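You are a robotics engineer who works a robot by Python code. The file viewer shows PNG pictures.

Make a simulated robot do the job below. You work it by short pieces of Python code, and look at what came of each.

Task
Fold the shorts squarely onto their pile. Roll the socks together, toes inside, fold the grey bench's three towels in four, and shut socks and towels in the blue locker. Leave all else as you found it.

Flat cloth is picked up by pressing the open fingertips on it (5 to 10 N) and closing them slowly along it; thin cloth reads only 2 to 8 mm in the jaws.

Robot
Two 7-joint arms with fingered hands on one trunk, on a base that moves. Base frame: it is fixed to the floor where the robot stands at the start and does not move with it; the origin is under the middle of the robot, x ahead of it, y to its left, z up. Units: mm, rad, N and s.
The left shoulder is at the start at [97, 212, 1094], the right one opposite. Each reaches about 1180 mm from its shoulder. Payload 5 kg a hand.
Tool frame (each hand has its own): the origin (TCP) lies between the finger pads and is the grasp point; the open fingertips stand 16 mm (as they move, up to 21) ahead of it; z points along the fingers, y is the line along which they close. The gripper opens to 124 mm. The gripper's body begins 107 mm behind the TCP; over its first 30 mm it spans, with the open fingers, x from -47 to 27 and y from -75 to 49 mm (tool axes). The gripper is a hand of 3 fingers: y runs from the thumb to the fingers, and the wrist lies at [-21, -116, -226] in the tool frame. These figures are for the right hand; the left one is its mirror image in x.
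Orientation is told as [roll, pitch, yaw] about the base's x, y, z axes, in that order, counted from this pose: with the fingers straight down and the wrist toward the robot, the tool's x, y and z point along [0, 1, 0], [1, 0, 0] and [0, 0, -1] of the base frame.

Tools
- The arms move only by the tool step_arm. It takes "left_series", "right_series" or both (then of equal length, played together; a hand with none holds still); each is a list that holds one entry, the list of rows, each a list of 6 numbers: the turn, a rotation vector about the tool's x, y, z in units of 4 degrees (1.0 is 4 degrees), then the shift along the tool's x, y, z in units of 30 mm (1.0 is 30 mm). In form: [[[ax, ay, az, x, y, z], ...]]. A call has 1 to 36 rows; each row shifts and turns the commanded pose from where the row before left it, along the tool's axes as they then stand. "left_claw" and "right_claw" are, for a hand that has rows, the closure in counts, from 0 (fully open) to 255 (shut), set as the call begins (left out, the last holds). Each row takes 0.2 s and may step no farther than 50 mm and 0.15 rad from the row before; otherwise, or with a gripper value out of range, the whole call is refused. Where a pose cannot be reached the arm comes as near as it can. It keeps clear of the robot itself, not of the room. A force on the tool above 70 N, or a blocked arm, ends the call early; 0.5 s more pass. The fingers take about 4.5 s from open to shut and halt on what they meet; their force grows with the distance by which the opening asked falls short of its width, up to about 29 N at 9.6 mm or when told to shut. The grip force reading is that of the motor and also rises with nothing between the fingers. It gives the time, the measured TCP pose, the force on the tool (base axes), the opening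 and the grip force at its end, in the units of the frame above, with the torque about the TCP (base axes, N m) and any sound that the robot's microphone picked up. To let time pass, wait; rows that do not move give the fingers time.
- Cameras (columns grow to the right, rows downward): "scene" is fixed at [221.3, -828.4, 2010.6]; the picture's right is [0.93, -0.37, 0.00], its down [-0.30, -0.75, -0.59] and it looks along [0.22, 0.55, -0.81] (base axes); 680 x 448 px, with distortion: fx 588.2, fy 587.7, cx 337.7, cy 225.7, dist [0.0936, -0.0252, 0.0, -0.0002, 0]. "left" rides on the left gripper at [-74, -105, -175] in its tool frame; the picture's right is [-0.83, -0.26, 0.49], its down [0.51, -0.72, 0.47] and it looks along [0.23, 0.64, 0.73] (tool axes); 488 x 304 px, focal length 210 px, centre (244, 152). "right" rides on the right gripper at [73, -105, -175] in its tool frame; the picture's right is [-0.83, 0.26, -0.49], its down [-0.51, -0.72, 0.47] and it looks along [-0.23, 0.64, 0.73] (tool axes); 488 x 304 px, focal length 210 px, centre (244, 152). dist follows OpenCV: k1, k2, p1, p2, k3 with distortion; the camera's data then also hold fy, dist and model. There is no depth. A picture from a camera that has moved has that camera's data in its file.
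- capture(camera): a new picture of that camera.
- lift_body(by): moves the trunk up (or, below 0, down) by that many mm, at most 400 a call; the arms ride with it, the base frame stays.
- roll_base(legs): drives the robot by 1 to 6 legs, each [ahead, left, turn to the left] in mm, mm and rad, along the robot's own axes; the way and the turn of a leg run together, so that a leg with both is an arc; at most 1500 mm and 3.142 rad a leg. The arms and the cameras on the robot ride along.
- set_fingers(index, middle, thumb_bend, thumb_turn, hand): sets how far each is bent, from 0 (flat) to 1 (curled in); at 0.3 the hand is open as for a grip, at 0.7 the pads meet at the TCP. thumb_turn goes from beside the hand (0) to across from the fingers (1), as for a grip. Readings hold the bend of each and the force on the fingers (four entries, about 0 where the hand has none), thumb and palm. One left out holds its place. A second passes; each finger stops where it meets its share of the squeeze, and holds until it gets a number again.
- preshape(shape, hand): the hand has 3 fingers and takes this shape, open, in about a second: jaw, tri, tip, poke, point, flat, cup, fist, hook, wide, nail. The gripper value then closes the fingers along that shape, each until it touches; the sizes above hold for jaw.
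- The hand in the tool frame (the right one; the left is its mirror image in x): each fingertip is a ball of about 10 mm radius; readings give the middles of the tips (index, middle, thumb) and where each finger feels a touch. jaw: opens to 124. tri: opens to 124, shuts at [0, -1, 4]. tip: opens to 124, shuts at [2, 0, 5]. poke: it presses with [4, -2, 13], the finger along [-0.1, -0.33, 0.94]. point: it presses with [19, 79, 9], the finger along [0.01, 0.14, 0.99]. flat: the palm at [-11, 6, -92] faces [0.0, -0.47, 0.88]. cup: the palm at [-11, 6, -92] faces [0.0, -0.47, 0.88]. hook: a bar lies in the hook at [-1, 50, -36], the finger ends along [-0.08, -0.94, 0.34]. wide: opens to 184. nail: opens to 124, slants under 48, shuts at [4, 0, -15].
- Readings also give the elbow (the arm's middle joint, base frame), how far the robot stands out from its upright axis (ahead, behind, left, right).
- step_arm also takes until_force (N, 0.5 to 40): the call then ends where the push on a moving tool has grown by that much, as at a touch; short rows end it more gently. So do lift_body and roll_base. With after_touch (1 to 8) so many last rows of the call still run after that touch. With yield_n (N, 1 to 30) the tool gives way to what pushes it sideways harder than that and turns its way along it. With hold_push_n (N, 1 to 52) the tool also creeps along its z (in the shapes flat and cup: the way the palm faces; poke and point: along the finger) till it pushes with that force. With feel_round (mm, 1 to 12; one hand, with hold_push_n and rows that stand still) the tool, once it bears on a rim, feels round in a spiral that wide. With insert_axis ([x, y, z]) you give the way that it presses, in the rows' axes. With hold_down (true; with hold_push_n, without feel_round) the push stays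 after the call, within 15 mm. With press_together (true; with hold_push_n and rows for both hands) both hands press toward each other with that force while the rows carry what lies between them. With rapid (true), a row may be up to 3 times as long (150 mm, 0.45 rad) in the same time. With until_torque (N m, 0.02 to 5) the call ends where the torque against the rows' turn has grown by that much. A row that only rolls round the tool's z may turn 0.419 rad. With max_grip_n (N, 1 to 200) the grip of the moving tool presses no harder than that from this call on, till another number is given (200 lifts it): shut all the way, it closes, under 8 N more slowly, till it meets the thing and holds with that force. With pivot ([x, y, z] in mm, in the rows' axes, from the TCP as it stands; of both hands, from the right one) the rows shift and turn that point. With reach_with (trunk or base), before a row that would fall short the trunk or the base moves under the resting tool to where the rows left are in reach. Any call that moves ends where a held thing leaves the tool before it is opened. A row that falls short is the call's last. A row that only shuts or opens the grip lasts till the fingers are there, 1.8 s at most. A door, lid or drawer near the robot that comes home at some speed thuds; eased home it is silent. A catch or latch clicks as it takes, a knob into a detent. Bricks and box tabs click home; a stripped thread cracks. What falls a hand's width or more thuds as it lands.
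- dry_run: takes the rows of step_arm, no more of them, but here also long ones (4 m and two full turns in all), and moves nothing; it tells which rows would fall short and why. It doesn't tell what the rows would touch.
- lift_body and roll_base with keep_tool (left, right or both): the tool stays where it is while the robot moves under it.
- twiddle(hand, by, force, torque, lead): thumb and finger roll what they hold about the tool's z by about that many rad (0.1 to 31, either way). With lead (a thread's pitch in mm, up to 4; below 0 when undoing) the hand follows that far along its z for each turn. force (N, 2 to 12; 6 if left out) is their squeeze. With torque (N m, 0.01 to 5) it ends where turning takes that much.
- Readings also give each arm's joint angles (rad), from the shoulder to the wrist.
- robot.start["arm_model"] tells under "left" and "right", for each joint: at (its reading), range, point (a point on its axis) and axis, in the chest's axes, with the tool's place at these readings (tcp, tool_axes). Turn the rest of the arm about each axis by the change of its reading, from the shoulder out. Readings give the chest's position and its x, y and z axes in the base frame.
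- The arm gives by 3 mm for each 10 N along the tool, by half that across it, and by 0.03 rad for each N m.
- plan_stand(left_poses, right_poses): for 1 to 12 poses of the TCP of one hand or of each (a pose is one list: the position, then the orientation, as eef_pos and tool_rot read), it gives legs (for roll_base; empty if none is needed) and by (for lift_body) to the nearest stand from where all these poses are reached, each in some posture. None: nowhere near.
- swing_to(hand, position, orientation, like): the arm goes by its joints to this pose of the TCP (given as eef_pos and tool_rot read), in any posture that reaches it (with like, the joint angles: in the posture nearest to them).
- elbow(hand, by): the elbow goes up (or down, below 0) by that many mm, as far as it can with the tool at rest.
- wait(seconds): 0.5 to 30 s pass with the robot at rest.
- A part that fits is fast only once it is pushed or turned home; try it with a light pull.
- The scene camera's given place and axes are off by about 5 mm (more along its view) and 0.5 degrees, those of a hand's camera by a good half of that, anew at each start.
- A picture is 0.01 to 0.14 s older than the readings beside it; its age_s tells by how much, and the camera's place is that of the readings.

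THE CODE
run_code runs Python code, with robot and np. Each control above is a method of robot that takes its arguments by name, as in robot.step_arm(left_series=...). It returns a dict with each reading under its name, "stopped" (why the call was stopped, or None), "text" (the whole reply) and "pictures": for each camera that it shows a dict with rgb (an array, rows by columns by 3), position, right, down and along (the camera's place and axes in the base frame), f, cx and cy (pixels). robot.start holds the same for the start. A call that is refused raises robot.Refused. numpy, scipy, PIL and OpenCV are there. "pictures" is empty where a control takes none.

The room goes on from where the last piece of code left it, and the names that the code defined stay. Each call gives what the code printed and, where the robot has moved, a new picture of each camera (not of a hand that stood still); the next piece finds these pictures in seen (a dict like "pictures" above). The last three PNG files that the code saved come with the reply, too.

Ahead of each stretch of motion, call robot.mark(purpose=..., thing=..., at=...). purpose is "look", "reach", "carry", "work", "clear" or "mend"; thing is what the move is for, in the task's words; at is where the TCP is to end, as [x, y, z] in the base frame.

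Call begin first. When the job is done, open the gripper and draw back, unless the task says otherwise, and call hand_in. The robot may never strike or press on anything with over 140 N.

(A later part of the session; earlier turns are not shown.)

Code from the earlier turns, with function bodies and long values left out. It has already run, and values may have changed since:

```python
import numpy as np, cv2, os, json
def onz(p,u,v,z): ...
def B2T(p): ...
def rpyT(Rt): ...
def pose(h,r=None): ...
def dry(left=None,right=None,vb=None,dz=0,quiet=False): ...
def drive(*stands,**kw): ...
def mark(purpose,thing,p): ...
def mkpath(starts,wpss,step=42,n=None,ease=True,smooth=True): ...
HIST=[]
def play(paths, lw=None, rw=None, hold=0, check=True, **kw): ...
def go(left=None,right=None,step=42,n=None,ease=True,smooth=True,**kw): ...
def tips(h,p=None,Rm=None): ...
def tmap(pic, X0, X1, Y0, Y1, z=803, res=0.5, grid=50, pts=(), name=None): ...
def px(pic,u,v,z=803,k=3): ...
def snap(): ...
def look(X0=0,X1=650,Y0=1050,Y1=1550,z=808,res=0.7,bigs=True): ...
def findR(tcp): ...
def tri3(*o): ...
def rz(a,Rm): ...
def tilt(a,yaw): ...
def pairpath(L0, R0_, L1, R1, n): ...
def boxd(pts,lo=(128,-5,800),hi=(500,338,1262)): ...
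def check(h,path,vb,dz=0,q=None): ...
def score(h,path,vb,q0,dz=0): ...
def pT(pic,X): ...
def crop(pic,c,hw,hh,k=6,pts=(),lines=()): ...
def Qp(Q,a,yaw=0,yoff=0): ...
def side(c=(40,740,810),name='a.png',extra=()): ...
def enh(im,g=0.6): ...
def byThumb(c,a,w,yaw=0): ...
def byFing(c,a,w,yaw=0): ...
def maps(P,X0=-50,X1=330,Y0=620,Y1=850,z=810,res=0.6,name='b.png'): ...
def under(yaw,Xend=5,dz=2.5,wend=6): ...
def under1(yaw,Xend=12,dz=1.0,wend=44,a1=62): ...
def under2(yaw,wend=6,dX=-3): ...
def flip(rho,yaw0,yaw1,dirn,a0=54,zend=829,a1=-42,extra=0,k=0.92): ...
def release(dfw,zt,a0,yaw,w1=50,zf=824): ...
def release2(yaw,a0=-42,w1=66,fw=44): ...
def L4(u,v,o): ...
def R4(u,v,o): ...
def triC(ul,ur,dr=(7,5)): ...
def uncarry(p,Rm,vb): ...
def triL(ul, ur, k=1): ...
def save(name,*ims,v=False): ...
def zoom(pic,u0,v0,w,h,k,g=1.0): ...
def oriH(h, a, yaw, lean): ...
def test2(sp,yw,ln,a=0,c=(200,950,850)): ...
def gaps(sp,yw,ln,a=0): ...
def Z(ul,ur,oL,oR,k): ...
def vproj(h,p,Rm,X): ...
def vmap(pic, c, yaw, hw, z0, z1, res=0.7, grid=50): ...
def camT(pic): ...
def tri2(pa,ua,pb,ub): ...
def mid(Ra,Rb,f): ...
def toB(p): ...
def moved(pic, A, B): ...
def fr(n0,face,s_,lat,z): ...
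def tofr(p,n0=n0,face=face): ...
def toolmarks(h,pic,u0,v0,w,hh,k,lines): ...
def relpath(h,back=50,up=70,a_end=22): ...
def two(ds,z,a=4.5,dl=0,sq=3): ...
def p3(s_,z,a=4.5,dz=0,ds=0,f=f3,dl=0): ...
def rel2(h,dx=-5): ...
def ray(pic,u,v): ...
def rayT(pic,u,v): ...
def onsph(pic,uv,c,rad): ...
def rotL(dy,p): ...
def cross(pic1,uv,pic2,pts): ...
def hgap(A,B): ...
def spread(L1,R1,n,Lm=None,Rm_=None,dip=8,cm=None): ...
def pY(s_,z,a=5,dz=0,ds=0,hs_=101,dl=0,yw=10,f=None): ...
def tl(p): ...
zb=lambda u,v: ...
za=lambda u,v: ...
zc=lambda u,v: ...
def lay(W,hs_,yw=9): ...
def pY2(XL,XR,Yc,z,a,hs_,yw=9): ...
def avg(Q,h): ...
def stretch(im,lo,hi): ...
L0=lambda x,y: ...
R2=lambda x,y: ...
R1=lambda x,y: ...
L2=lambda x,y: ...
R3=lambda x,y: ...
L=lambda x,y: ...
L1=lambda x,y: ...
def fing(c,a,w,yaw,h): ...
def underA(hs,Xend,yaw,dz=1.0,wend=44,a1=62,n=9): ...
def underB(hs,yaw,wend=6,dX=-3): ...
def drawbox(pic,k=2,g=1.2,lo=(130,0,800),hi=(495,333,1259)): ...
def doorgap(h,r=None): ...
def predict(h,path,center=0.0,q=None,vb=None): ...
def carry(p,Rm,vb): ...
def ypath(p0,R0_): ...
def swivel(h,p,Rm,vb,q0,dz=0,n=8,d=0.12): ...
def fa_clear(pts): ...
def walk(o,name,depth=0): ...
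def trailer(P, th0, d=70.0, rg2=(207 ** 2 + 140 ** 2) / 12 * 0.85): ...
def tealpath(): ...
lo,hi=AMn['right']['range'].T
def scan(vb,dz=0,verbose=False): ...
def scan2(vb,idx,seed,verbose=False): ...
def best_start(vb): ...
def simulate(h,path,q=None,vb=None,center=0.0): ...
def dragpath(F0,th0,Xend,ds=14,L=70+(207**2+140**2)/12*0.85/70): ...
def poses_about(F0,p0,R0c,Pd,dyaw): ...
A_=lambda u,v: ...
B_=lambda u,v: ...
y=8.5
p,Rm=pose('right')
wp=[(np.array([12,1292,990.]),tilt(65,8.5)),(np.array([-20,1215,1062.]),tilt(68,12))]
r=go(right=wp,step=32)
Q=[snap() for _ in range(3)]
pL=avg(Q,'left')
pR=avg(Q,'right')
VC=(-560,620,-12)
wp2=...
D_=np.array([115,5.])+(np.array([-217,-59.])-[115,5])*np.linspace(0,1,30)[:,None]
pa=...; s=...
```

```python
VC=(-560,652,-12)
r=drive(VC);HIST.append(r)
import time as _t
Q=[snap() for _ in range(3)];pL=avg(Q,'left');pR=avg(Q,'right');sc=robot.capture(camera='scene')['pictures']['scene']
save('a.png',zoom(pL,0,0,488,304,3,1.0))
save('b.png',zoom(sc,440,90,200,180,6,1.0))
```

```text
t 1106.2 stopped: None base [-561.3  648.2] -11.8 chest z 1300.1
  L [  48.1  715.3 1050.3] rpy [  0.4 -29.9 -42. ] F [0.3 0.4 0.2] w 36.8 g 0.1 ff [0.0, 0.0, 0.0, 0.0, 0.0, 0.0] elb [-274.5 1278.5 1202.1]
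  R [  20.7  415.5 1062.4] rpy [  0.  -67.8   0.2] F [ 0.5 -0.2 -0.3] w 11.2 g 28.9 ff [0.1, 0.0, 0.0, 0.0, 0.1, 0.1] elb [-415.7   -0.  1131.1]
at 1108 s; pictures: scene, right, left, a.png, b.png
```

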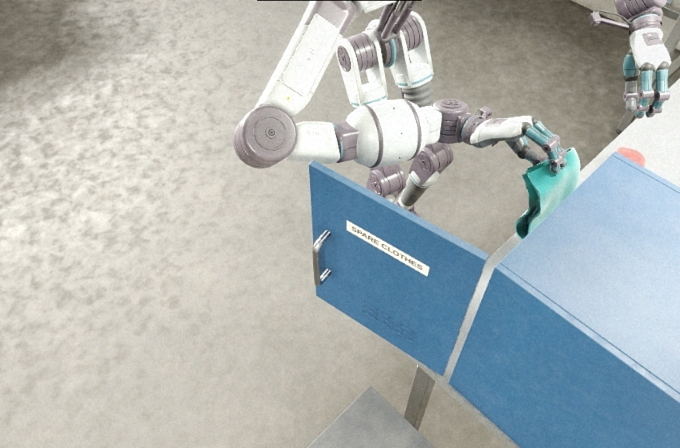

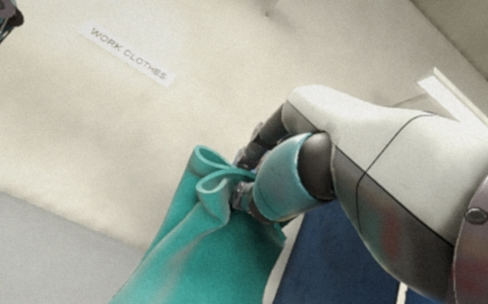

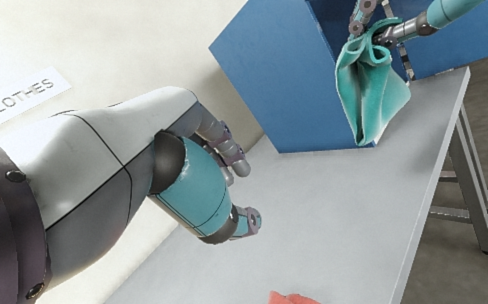

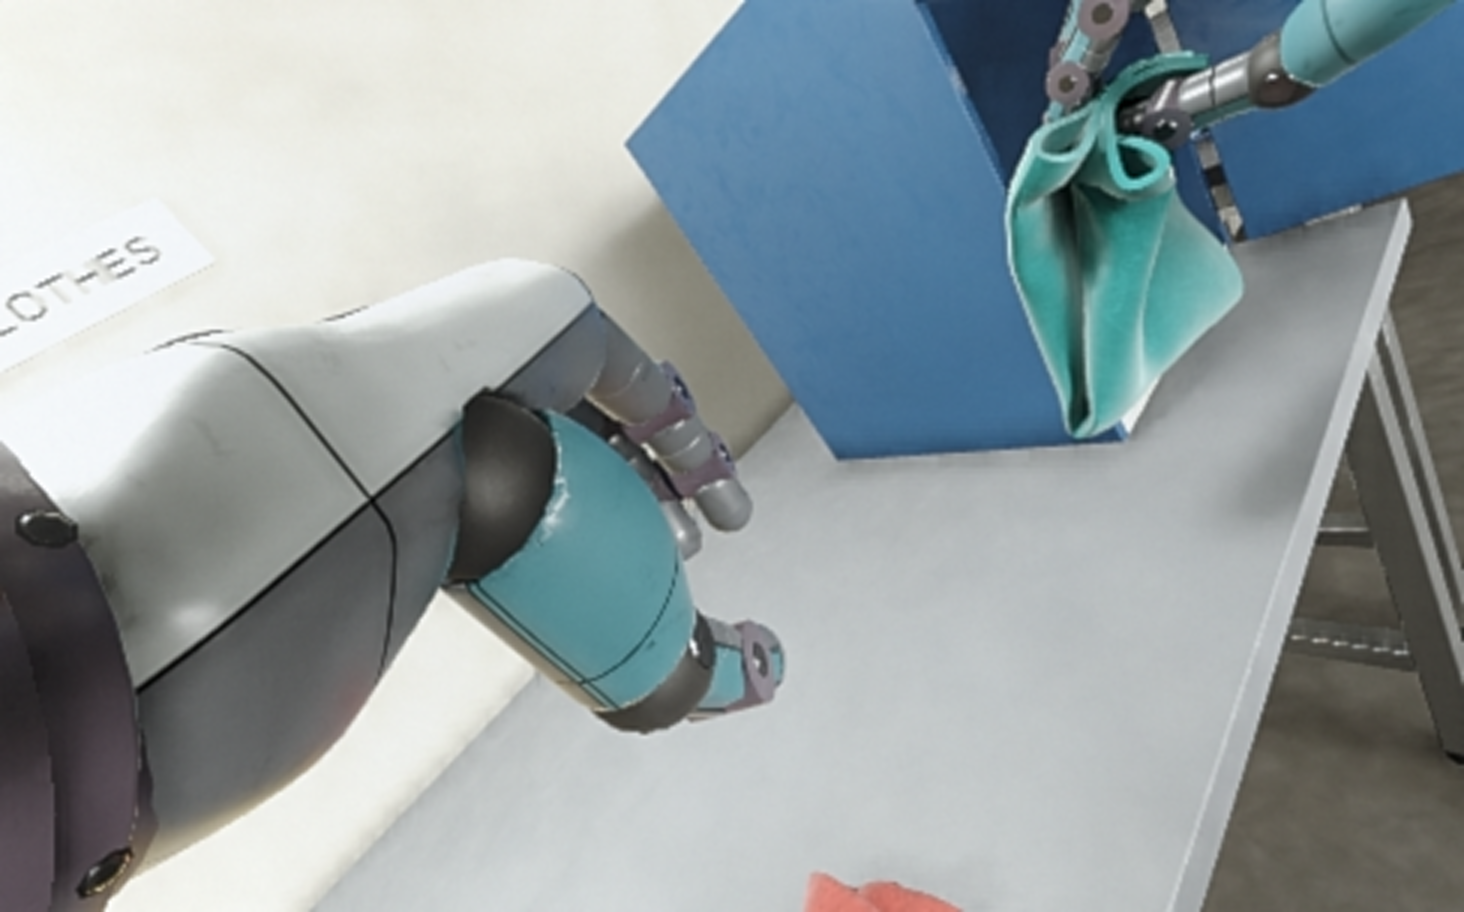

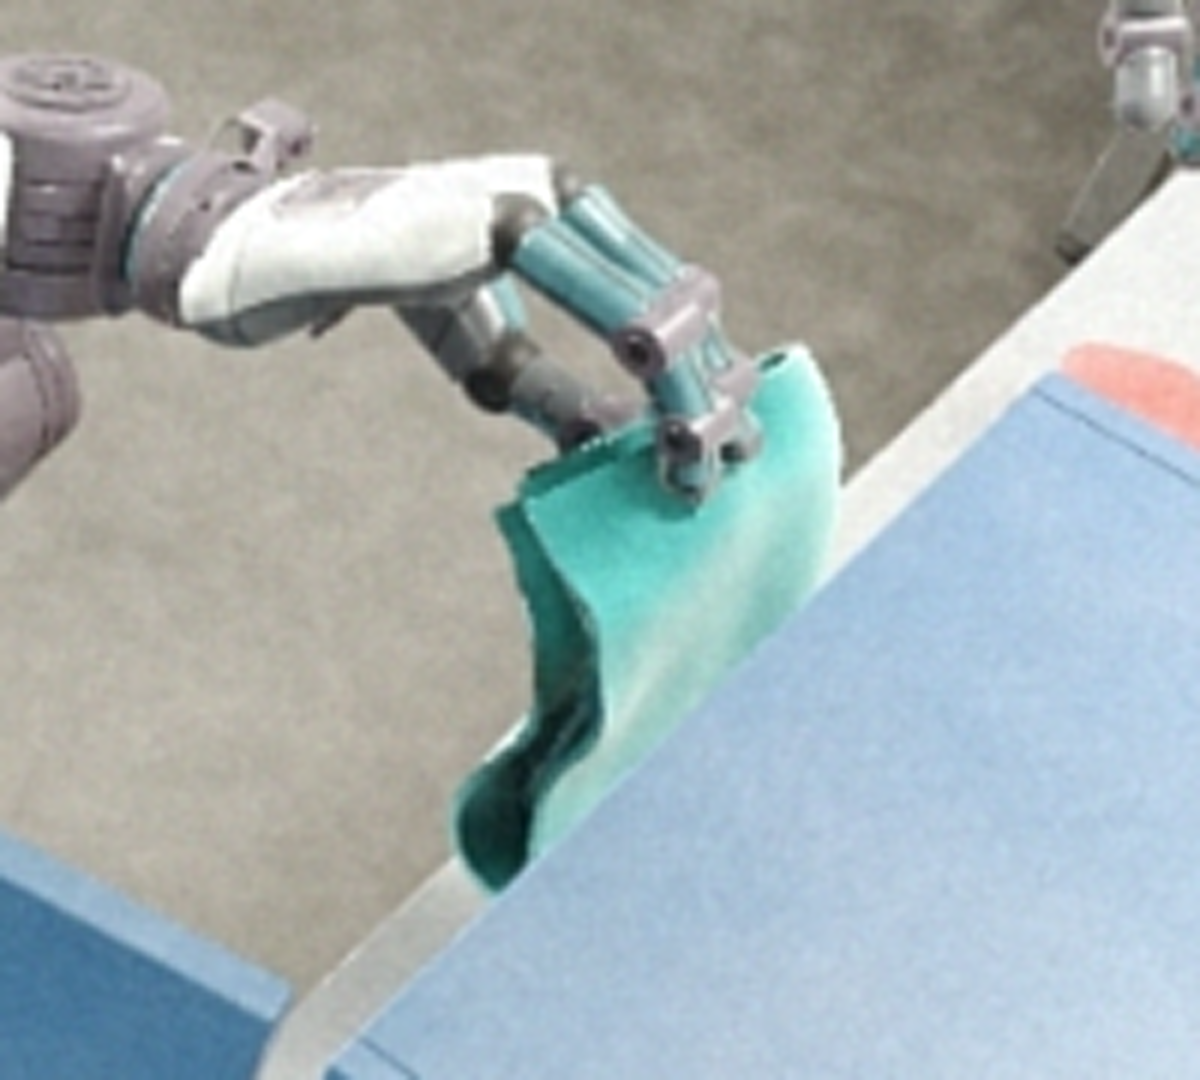

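```python
p,Rm=pose('right')
X,e=tri2(pL,(1228/3,305/3),sc,(440+492/6,90+870/6));print('right bottom',(X-p).round(),e)
X,e=tri2(pL,(1205/3,62/3),sc,(440+520/6,90+480/6));print('right top hem',(X-p).round(),e)
X,e=tri2(pL,(1035/3,160/3),sc,(440+795/6,90+350/6));print('left top loop',(X-p).round(),e)
o_,d_=rayT(pL,1080/3,436/3)
for dz in(-165,-175,-185,-195): print('left bottom',(o_+d_*(p[2]+dz-o_[2])/d_[2]-p).round())
save('b.png',drawbox(pL,3,1.0))
```

```text
right bottom [  14.  -78. -146.] [4.2, 4.2]
right top hem [-33. -47.   7.] [4.5, 4.5]
left top loop [ 2. 60. 22.] [4.4, 4.4]
left bottom [  73.   24. -165.]
left bottom [  82.   11. -175.]
left bottom [  91.   -3. -185.]
left bottom [ 100.  -16. -195.]
at 1108 s; pictures: b.png
```

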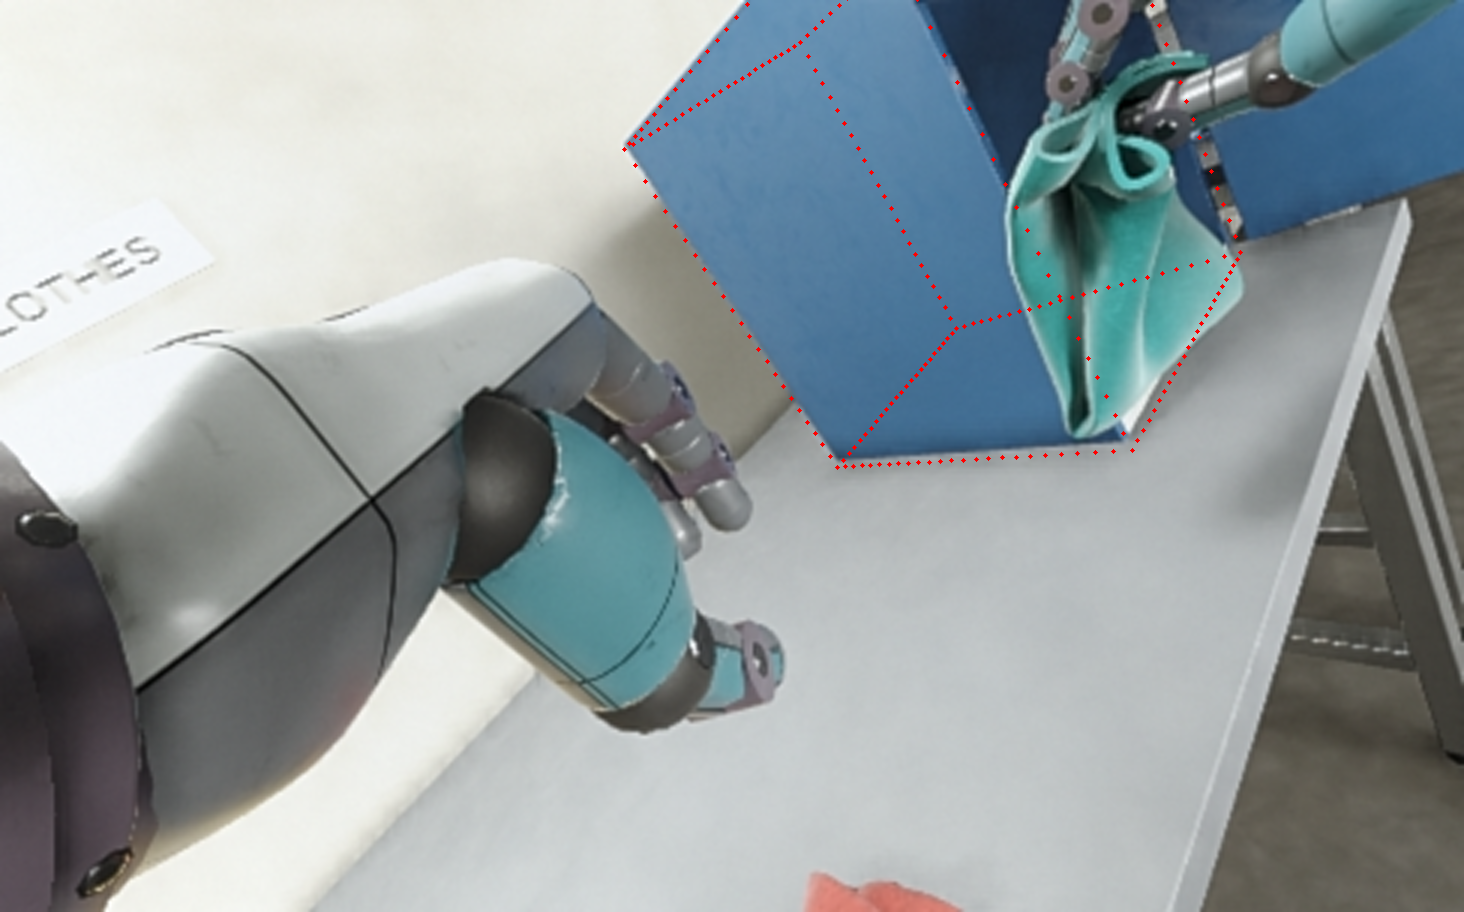

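```python
wp=[((22,310,1058),tilt(68,4)),((80,243,1052),tilt(67,9)),((220,240,1045),tilt(67,10.5)),((410,246,1030),tilt(66,11))]
pa=mkpath([pose('right')],[wp],step=30)[0];print(len(pa))
ext=[((408,247,1003),tilt(65,11)),((385,247,988),tilt(63,11)),((350,247,958),tilt(59,10.5)),((312,247,916),tilt(54,10)),((288,247,888),tilt(50,10)),((275,247,874),tilt(48,10))]
predict('right',pa[2::3]+pa[-1:]+ext)
print(dry(right=pa+ext,quiet=True))
```

```text
23
[  21.  358. 1060.] [1.34, 1.18, -1.62, 2.35, -1.04, -1.12, 2.0] err 0 elb [-467.  -24. 1168.] door 227 Lwall 361 hand R/L/floor None
[  28.  289. 1057.] [1.37, 1.31, -1.61, 2.26, -1.16, -0.96, 2.24] err 0 elb [-517.  -39. 1204.] door 222 Lwall 360 hand R/L/floor None
[  85.  243. 1052.] [1.42, 1.29, -1.57, 2.08, -1.26, -0.79, 2.47] err 0 elb [-504.  -38. 1208.] door 172 Lwall 322 hand R/L/floor None
[ 157.  241. 1048.] [1.46, 1.17, -1.55, 1.91, -1.27, -0.72, 2.52] err 0 elb [-449.  -26. 1189.] door 142 Lwall 262 hand R/L/floor (194, 56, 215)
[ 234.  240. 1044.] [1.5, 1.04, -1.53, 1.72, -1.31, -0.65, 2.6] err 0 elb [-390.   -4. 1172.] door 123 Lwall 204 hand R/L/floor (160, 56, 187)
[ 307.  241. 1039.] [1.53, 0.9, -1.53, 1.52, -1.37, -0.59, 2.69] err 0 elb [-331.   25. 1161.] door 119 Lwall 162 hand R/L/floor (125, 55, 179)
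[ 381.  244. 1033.] [1.57, 0.75, -1.54, 1.28, -1.49, -0.55, 2.86] err 0 elb [-271.   66. 1155.] door 135 Lwall 146 hand R/L/floor (109, 20, 153)
[ 410.  246. 1030.] [1.6, 0.68, -1.56, 1.17, -1.55, -0.54, 2.94] err 0 elb [-246.   87. 1155.] door 149 Lwall 149 hand R/L/floor (110, 18, 151)
[ 408  247 1003] [1.58, 0.67, -1.57, 1.14, -1.56, -0.56, 2.96] err 0 elb [-244.   92. 1146.] door 154 Lwall 147 hand R/L/floor (111, 18, 128)
[385 247 988] [1.55, 0.72, -1.56, 1.22, -1.51, -0.53, 2.89] err 0 elb [-263.   78. 1142.] door 144 Lwall 144 hand R/L/floor (111, 18, 122)
[350 247 958] [1.51, 0.78, -1.55, 1.32, -1.4, -0.5, 2.75] err 0 elb [-290.   60. 1136.] door 135 Lwall 143 hand R/L/floor (113, 16, 110)
[312 247 916] [1.47, 0.83, -1.56, 1.41, -1.27, -0.47, 2.61] err 0 elb [-314.   46. 1130.] door 132 Lwall 151 hand R/L/floor (134, 47, 81)
[288 247 888] [1.46, 0.86, -1.58, 1.46, -1.18, -0.45, 2.52] err 0 elb [-327.   39. 1130.] door 131 Lwall 160 hand R/L/floor (135, 47, 55)
[275 247 874] [1.46, 0.87, -1.59, 1.48, -1.13, -0.44, 2.48] err 0 elb [-333.   35. 1131.] door 131 Lwall 166 hand R/L/floor (135, 46, 41)
every row is in reach
at 1108 s; pictures: scene
```

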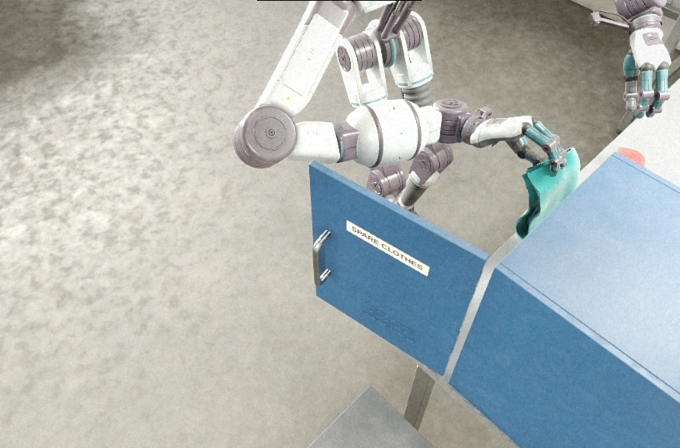

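```python
wp=[((22,310,1058),tilt(68,4)),((80,243,1052),tilt(67,9)),((220,240,1045),tilt(66,10)),((412,245,1030),tilt(63,10.5))]
mark('carry','teal towel',(275,247,874))
r=go(right=wp,step=28,hold=2)
print(doorgap('right'),r['right_joint angles'])
Q=[snap() for _ in range(3)];pR=avg(Q,'right')
save('a.png',zoom(pR,0,0,488,304,3,0.9))
```

```text
t 1113.7 stopped: None base [-561.3  648. ] -11.8 chest z 1299.8
  L [  47.8  714.7 1050.2] rpy [  0.5 -29.9 -42. ] F [0.3 0.1 0.3] w 36.8 g 0.1 ff [0.0, 0.0, 0.0, 0.1, 0.0, 0.0] elb [-275.  1277.6 1201.8]
  R [ 411.9  244.6 1030.5] rpy [ -0.3 -63.3  10.6] F [ 0.6 -0.2 -0.5] w 11.2 g 29.2 ff [0.1, 0.0, 0.1, 0.0, 0.0, 0.0] elb [-246.7   83.9 1159. ]
  > right joints allow a turn about the tool's z of: [4.538, -0.175]
('elbow-door', 146, 'forearm-door', 146, 'forearm-leftwall', 147, 'wrist', array([ 166.,  178., 1028.])) [1.607, 0.689, -1.55, 1.183, -1.48, -0.483, 2.878]
at 1116 s; pictures: scene, right, a.png
```

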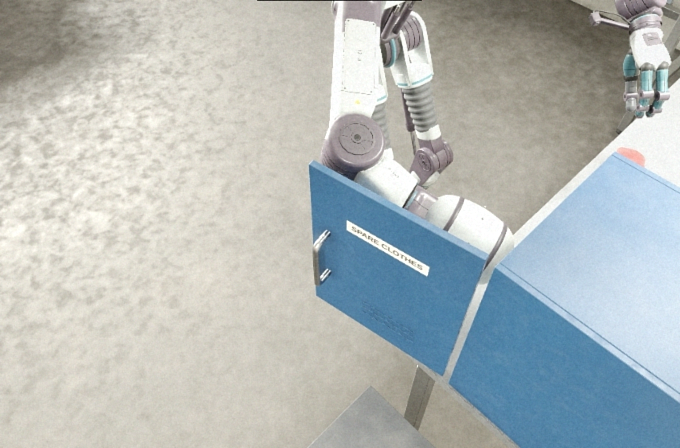

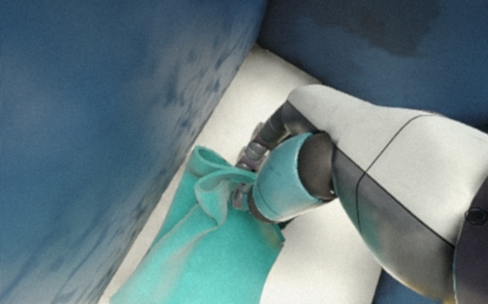

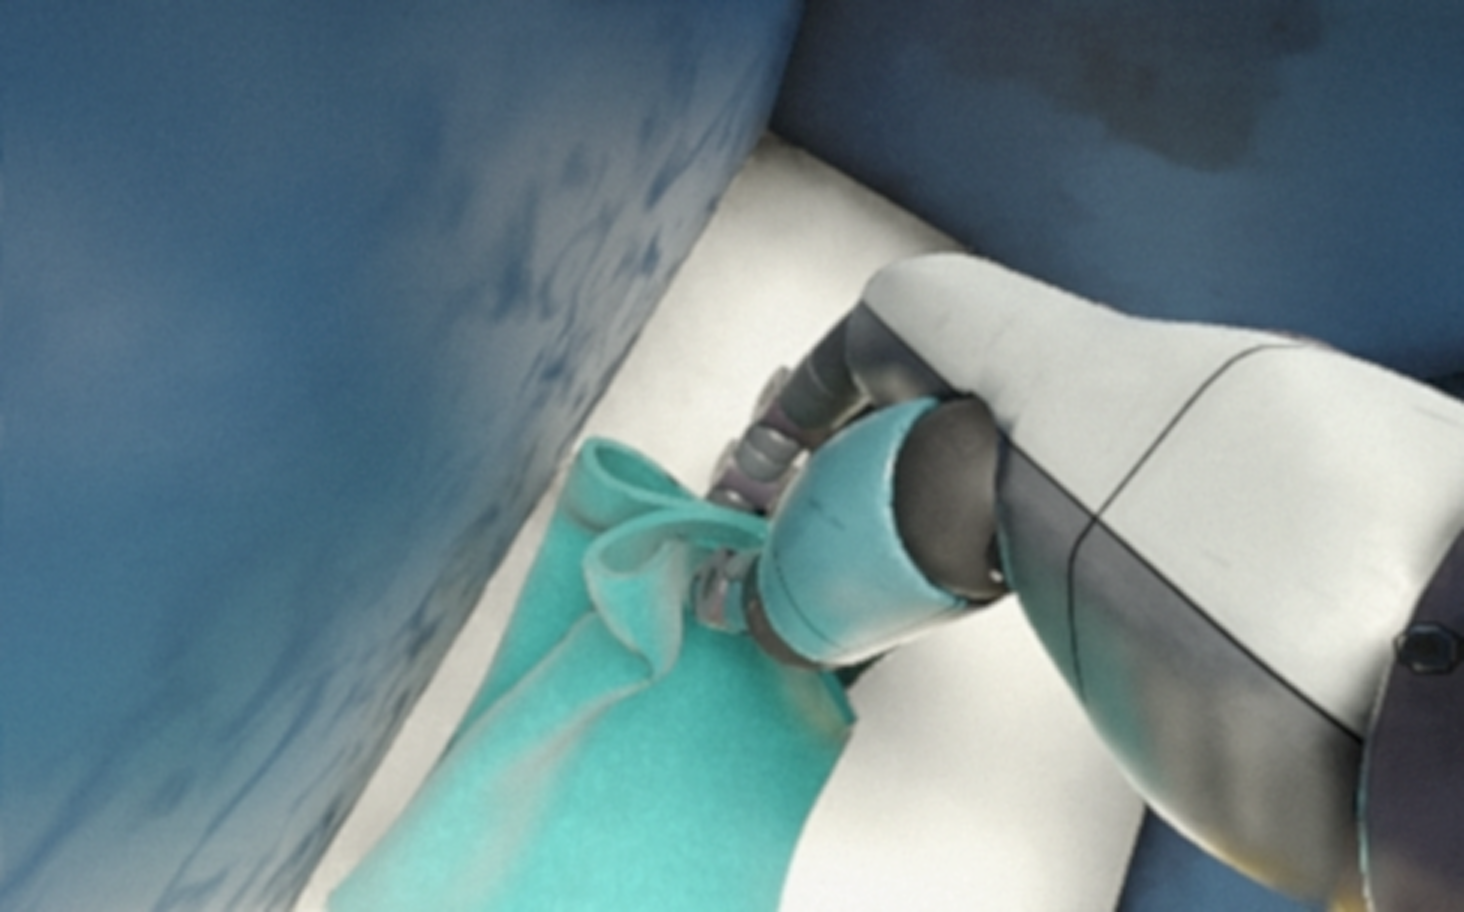

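```python
o_,d_=rayT(pR,330/3,900/3)
for X in(420,435,450,465): print((o_+d_*(X-o_[0])/d_[0]).round())
wp=[((411,246,1003),tilt(63,10.5)),((388,247,985),tilt(62,10.5)),((352,247,955),tilt(59,10.5))]
r=go(right=wp,n=9)
Q=[snap() for _ in range(3)];pR=avg(Q,'right')
save('a.png',zoom(pR,0,0,488,304,3,0.9))
```

```text
[420. 309. 895.]
[435. 311. 887.]
[450. 313. 879.]
[465. 315. 871.]
t 1118.5 stopped: None base [-561.3  648. ] -11.8 chest z 1300.2
  L [  48.1  714.8 1050.1] rpy [  0.4 -29.9 -42. ] F [0.3 0.2 0. ] w 36.8 g 0.0 ff [0.0, 0.1, 0.1, 0.1, 0.2, 0.1] elb [-275.  1277.6 1201.8]
  R [351.8 246.8 955.1] rpy [  0.3 -58.8  10.7] F [ 0.6 -0.  -0.1] w 11.2 g 28.8 ff [0.0, 0.1, 0.0, 0.1, 0.0, 0.0] elb [-286.4   61.1 1137.2]
  > right joints allow a turn about the tool's z of: [4.887, -0.349]
at 1121 s; pictures: scene, right, a.png
```

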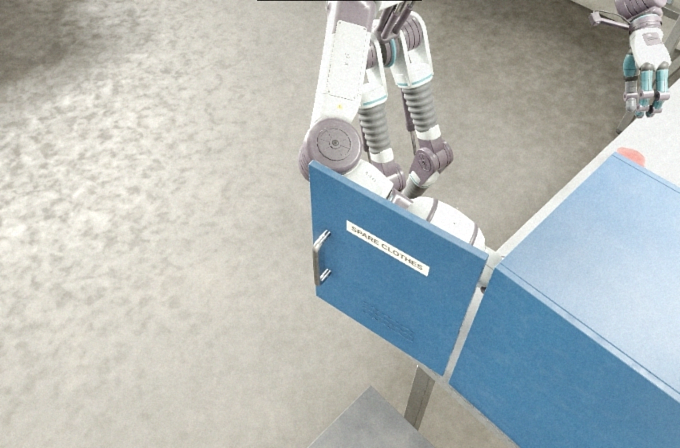

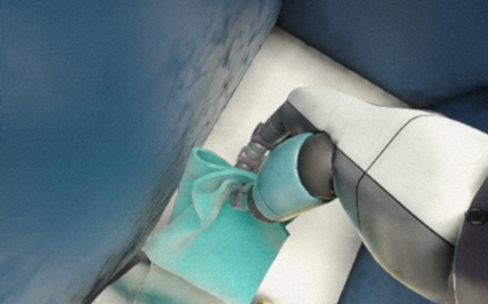

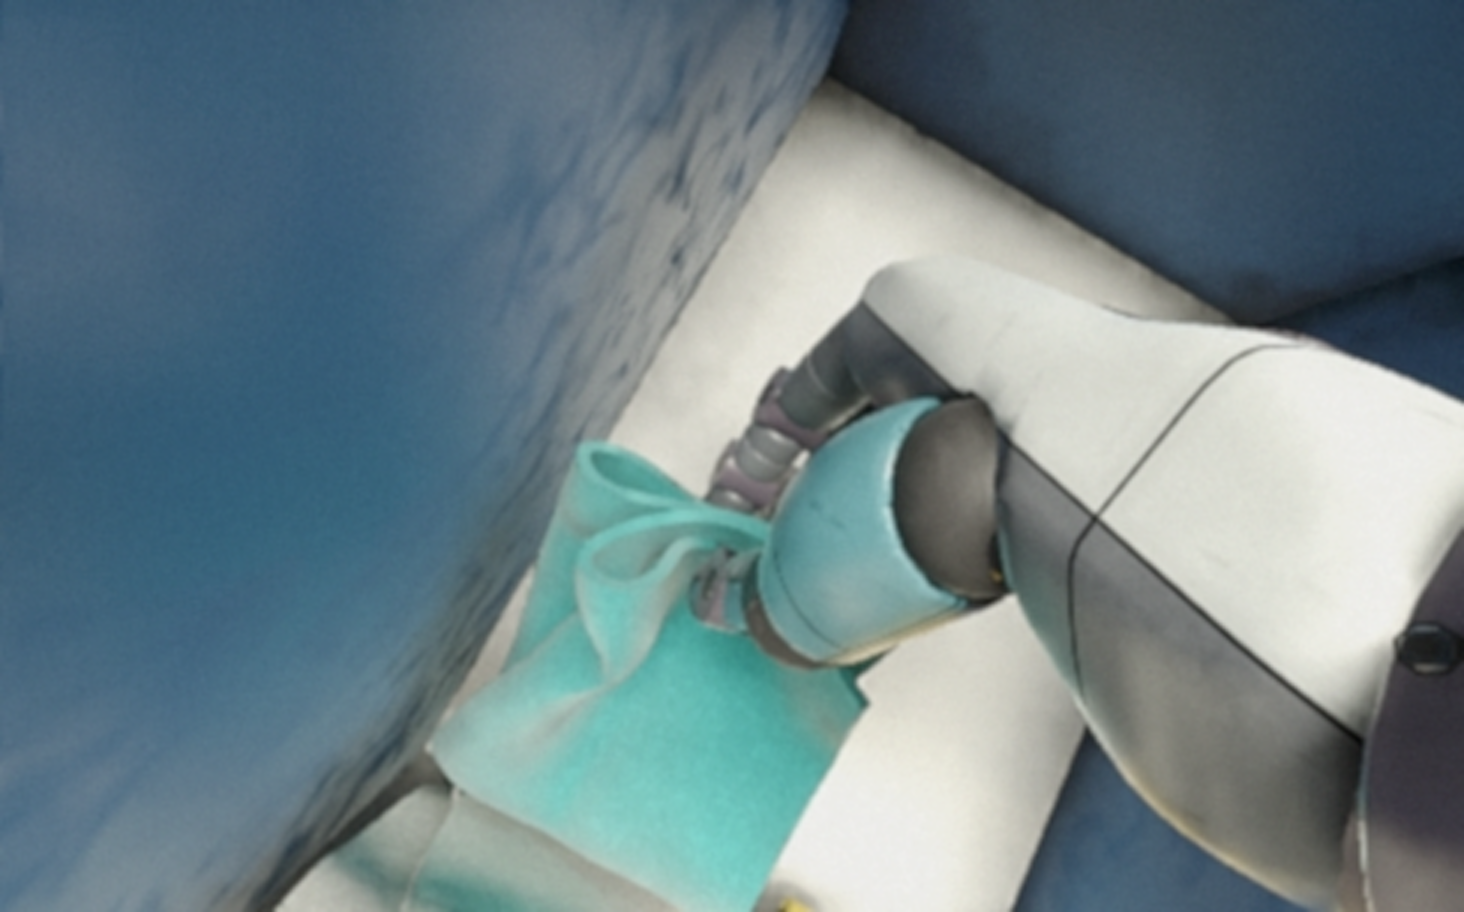

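```python
print([px(pR,u,v,z,3).round().tolist() for z in(835,845) for u,v in((460,790),(690,900),(428,748))])
wp=[((314,246,916),tilt(54,10)),((291,246,890),tilt(50,10)),((279,246,875),tilt(47,10))]
r=go(right=wp,n=9)
print(doorgap('right'),tips('right').round())
Q=[snap() for _ in range(3)];pR=avg(Q,'right')
save('a.png',zoom(pR,100,100,300,204,4,1.0))
```

```text
[[406.0, 297.0, 835.0], [413.0, 195.0, 835.0], [425.0, 319.0, 835.0], [383.0, 296.0, 845.0], [390.0, 202.0, 845.0], [401.0, 316.0, 845.0]]
t 1122.9 stopped: None base [-561.3  648. ] -11.8 chest z 1299.7
  L [  48.   714.8 1050. ] rpy [  0.4 -29.8 -42. ] F [0.  0.1 0.1] w 36.8 g 0.0 ff [0.0, 0.0, 0.1, 0.0, 0.1, 0.1] elb [-275.  1277.6 1201.8]
  R [278.4 246.6 874.2] rpy [ -0.5 -47.    9.9] F [ 1.   0.  -0.1] w 11.6 g 28.8 ff [0.0, 0.0, 0.0, 0.0, 0.0, 0.1] elb [-326.5   34.7 1139.2]
  > right joints allow a turn about the tool's z of: [4.887, -0.873]
('elbow-door', 144, 'forearm-door', 128, 'forearm-leftwall', 162, 'wrist', array([ 41., 186., 944.])) [[295. 259. 889.]
 [300. 235. 890.]
 [278. 248. 870.]]
at 1123 s; pictures: scene, right, a.png
```

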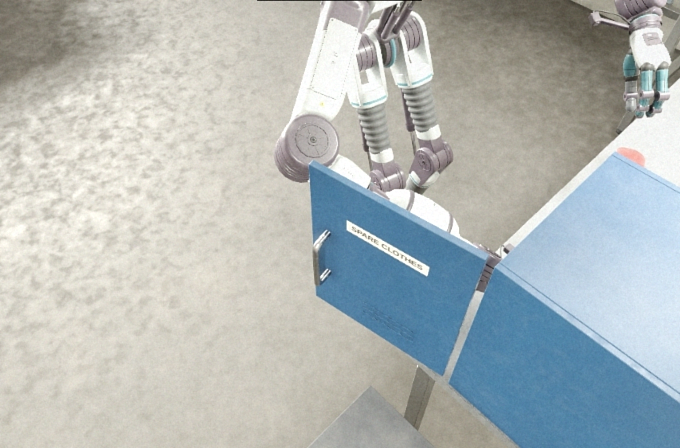

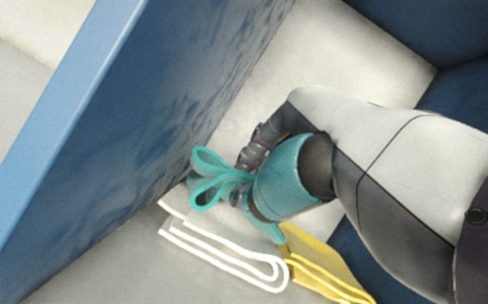

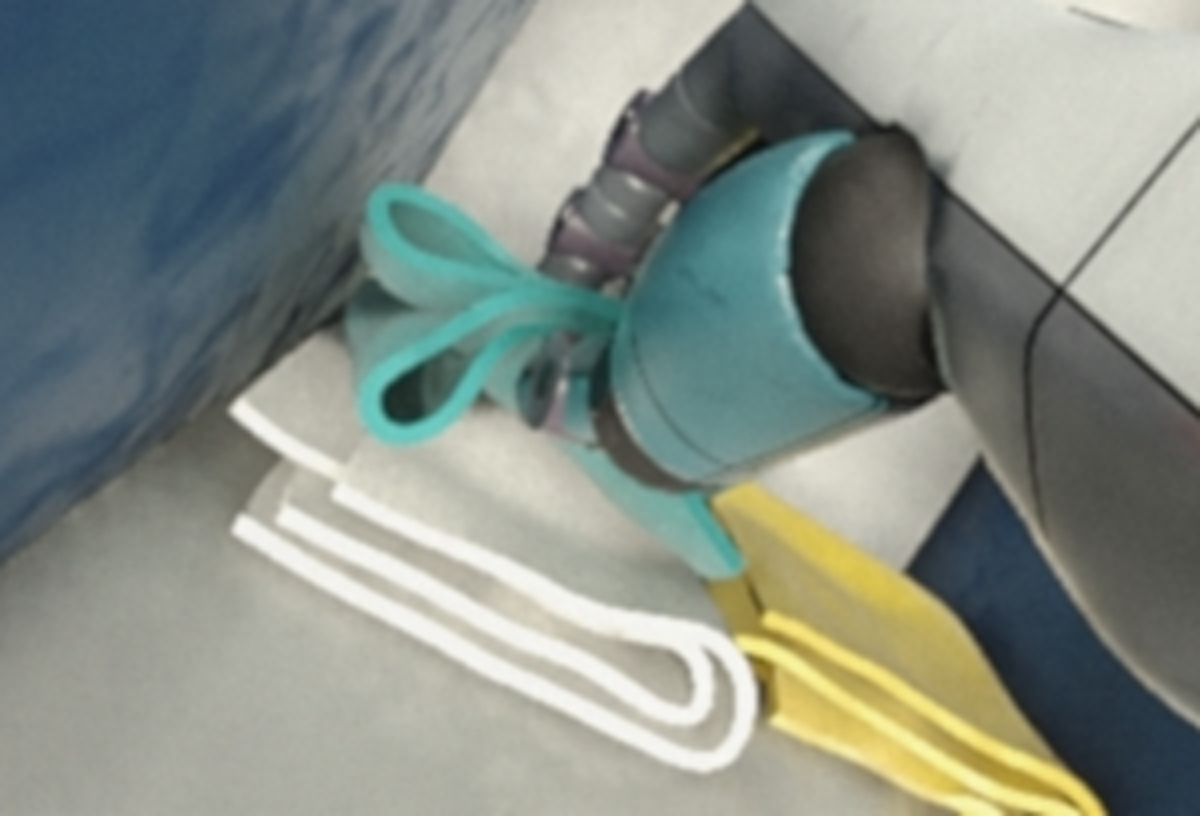

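```python
def atX(pic,u,v,X):
    o_,d_=rayT(pic,u,v);return (o_+d_*(X-o_[0])/d_[0]).round()
B_=lambda u,v:(100+u/4-0.4,100+v/4-0.4)
print('white bottom L',B2T(onz(pR,*B_(238,528),813)).round(),'white bottom R',B2T(onz(pR,*B_(680,762),813)).round())
for nm,uv in dict(whiteTopL=(338,490),whiteTopMid=(520,575),whiteLoopTop=(700,622),tealLowLoop=(405,442),tealLowLoopL=(362,400),tealTopLoop=(385,188),tealR=(725,578)).items():
    print(nm,[atX(pR,*B_(*uv),X).tolist() for X in(255,270,285)])
p,Rm=pose('right');y=10
rel=[(p+[-1,0,-2],Rm),(p+[-3,0,-5],tilt(45,y)),(p+[-4,0,-6],tilt(43,y)),(p+[-5,0,-5],tilt(41,y)),(p+[-8,-1,-4],tilt(39,y)),(p+[-15,-2,-2],tilt(38,y)),(p+[-27,-4,2],tilt(38,y)),(p+[-42,-6,9],tilt(38,y)),(p+[-59,-8,20],tilt(39,9)),(p+[-80,-10,38],tilt(40,7)),(p+[-103,-13,60],tilt(41,4)),(p+[-123,-16,80],tilt(42,1)),(p+[-137,-18,92],tilt(42,-1)),(p+[-143,-19,97],tilt(42,-2))]
predict('right',rel)
```

```text
white bottom L [250. 300. 813.] white bottom R [257. 183. 813.]
whiteTopL [[255.0, 285.0, 829.0], [270.0, 285.0, 822.0], [285.0, 285.0, 815.0]]
whiteTopMid [[255.0, 240.0, 833.0], [270.0, 236.0, 827.0], [285.0, 233.0, 820.0]]
whiteLoopTop [[255.0, 199.0, 845.0], [270.0, 192.0, 839.0], [285.0, 185.0, 834.0]]
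tealLowLoop [[255.0, 278.0, 846.0], [270.0, 278.0, 840.0], [285.0, 277.0, 835.0]]
tealLowLoopL [[255.0, 292.0, 849.0], [270.0, 292.0, 844.0], [285.0, 292.0, 838.0]]
tealTopLoop [[255.0, 312.0, 892.0], [270.0, 314.0, 890.0], [285.0, 316.0, 889.0]]
tealR [[255.0, 199.0, 857.0], [270.0, 192.0, 852.0], [285.0, 185.0, 847.0]]
[277. 247. 872.] [1.49, 0.87, -1.63, 1.48, -1.08, -0.45, 2.44] err 0 elb [-327.   35. 1138.] door 129 Lwall 162 hand R/L/floor (137, 46, 39)
[275. 247. 869.] [1.51, 0.87, -1.65, 1.48, -1.03, -0.41, 2.41] err 0 elb [-326.   33. 1143.] door 127 Lwall 163 hand R/L/floor (135, 46, 36)
[274. 247. 868.] [1.53, 0.87, -1.68, 1.49, -0.95, -0.4, 2.35] err 0 elb [-323.   32. 1151.] door 125 Lwall 162 hand R/L/floor (136, 46, 35)
[273. 247. 869.] [1.57, 0.87, -1.72, 1.5, -0.86, -0.38, 2.29] err 0 elb [-319.   31. 1162.] door 122 Lwall 160 hand R/L/floor (136, 45, 36)
[270. 246. 870.] [1.62, 0.88, -1.76, 1.51, -0.77, -0.37, 2.24] err 0 elb [-316.   28. 1175.] door 120 Lwall 161 hand R/L/floor (136, 46, 37)
[263. 245. 872.] [1.64, 0.89, -1.79, 1.54, -0.72, -0.37, 2.21] err 0 elb [-319.   25. 1184.] door 118 Lwall 164 hand R/L/floor (135, 47, 39)
[251. 243. 876.] [1.65, 0.92, -1.8, 1.57, -0.71, -0.38, 2.2] err 0 elb [-328.   18. 1188.] door 116 Lwall 172 hand R/L/floor (162, 49, 43)
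[236. 241. 883.] [1.67, 0.95, -1.82, 1.62, -0.69, -0.4, 2.18] err 0 elb [-340.   10. 1196.] door 116 Lwall 183 hand R/L/floor (160, 51, 50)
[219. 239. 894.] [1.67, 0.99, -1.83, 1.68, -0.68, -0.44, 2.16] err 0 elb [-356.    2. 1202.] door 117 Lwall 195 hand R/L/floor (160, 53, 61)
[198. 237. 912.] [1.7, 1.03, -1.85, 1.77, -0.62, -0.51, 2.11] err 0 elb [-373.   -8. 1213.] door 122 Lwall 209 hand R/L/floor (168, 56, 79)
[175. 234. 934.] [1.73, 1.08, -1.88, 1.87, -0.56, -0.6, 2.05] err 0 elb [-393.  -17. 1225.] door 129 Lwall 226 hand R/L/floor (168, 59, 101)
[155. 231. 954.] [1.76, 1.12, -1.89, 1.95, -0.51, -0.68, 2.0] err 0 elb [-410.  -24. 1234.] door 139 Lwall 241 hand R/L/floor (180, 61, 121)
[141. 229. 966.] [1.78, 1.15, -1.9, 2.01, -0.46, -0.73, 1.97] err 0 elb [-420.  -28. 1240.] door 146 Lwall 251 hand R/L/floor (185, 66, 133)
[135. 228. 971.] [1.78, 1.16, -1.9, 2.03, -0.44, -0.76, 1.95] err 0 elb [-425.  -30. 1242.] door 149 Lwall 255 hand R/L/floor (184, 67, 138)
at 1123 s; pictures: none, as the robot has not moved
```

```python
r=go(right=[((275,245,865),tilt(46,10)),((273,241,859),tilt(45,10))],n=4)
print(tips('right').round())
Q=[snap() for _ in range(3)];pR=avg(Q,'right')
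save('a.png',zoom(pR,100,100,300,204,4,1.0))
```

```text
t 1124.1 stopped: None base [-561.3  648. ] -11.8 chest z 1299.7
  L [  48.   714.8 1050.1] rpy [  0.4 -29.9 -42. ] F [0.  0.1 0.2] w 36.8 g 0.1 ff [0.0, 0.0, 0.1, 0.0, 0.1, 0.0] elb [-275.  1277.6 1201.8]
  R [273.5 240.9 859.9] rpy [  0.6 -45.1   9.5] F [0.8 0.2 0.2] w 11.6 g 29.0 ff [0.1, 0.0, 0.0, 0.0, 0.0, 0.1] elb [-329.9   34.9 1135. ]
  > right joints allow a turn about the tool's z of: [4.887, -0.175]
[[290. 253. 874.]
 [295. 229. 875.]
 [273. 242. 855.]]
at 1124 s; pictures: scene, right, a.png
```

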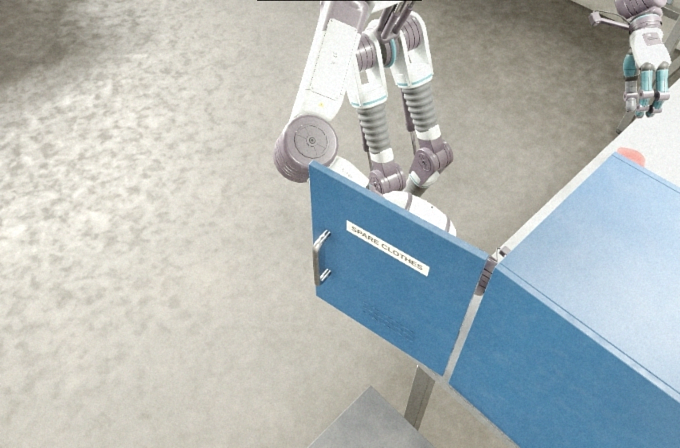

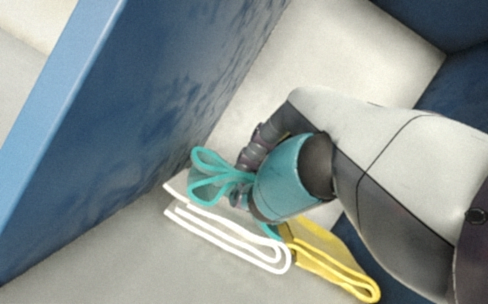

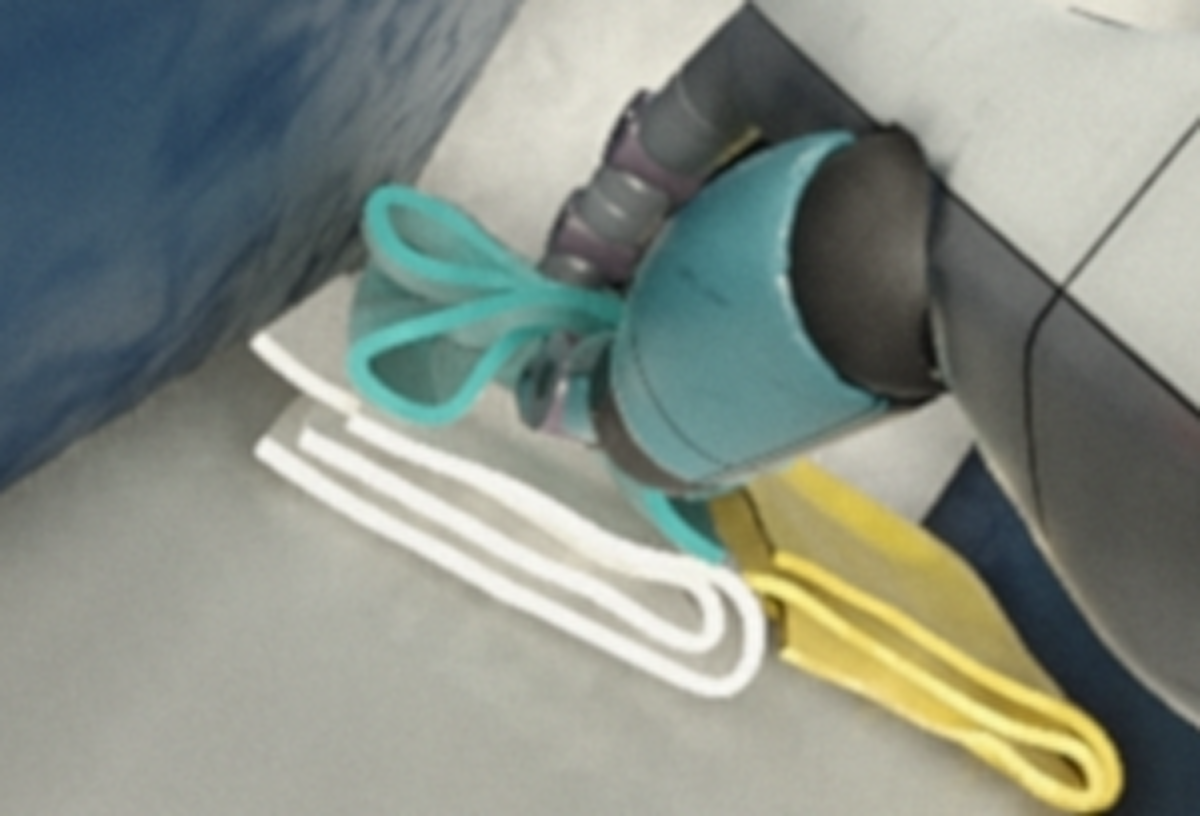

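```python
p,Rm=pose('right');y=9.5
rel=[(p+[0,0,1],Rm),(p+[0,0,3],tilt(44,y)),(p+[0,0,6],tilt(42.5,y)),(p+[-1,0,8],tilt(41,y)),(p+[-4,0,9.5],tilt(39,y)),(p+[-11,-1,11],tilt(38,y)),(p+[-23,-3,14],tilt(38,y)),(p+[-38,-5,21],tilt(38,y)),(p+[-55,-7,32],tilt(39,9)),(p+[-76,-9,50],tilt(40,7)),(p+[-99,-12,72],tilt(41,4)),(p+[-119,-15,92],tilt(42,1)),(p+[-133,-17,104],tilt(42,-1)),(p+[-139,-18,109],tilt(42,-2))]
mark('clear','teal towel',rel[-1][0])
r=play({'right':rel},rw=36)
print(doorgap('right'))
Q=[snap() for _ in range(4)];pR=avg(Q,'right')
save('a.png',zoom(pR,100,130,250,174,5,1.0))
save('b.png',tmap(pR,150,540,-10,350,z=855,res=0.5))
```

```text
t 1128.0 stopped: None base [-561.3  648.1] -11.8 chest z 1300.1
  L [  48.1  714.9 1050.1] rpy [  0.4 -29.9 -42. ] F [0.4 0.2 0.1] w 36.8 g 0.0 ff [0.0, 0.1, 0.0, 0.0, 0.1, 0.0] elb [-275.  1277.6 1201.8]
  R [134.6 222.8 969.2] rpy [ -0.2 -41.9  -1.7] F [ 1.  -0.2  0. ] w 36.4 g 0.2 ff [0.1, 0.0, 0.1, 0.1, 0.0, 0.1] elb [-428.4  -30.3 1241.9]
  > right joints allow a turn about the tool's z of: [2.269, -5.236]
('elbow-door', 213, 'forearm-door', 149, 'forearm-leftwall', 258, 'wrist', array([-103.,  210., 1060.]))
at 1128 s; pictures: scene, right, a.png, b.png
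```

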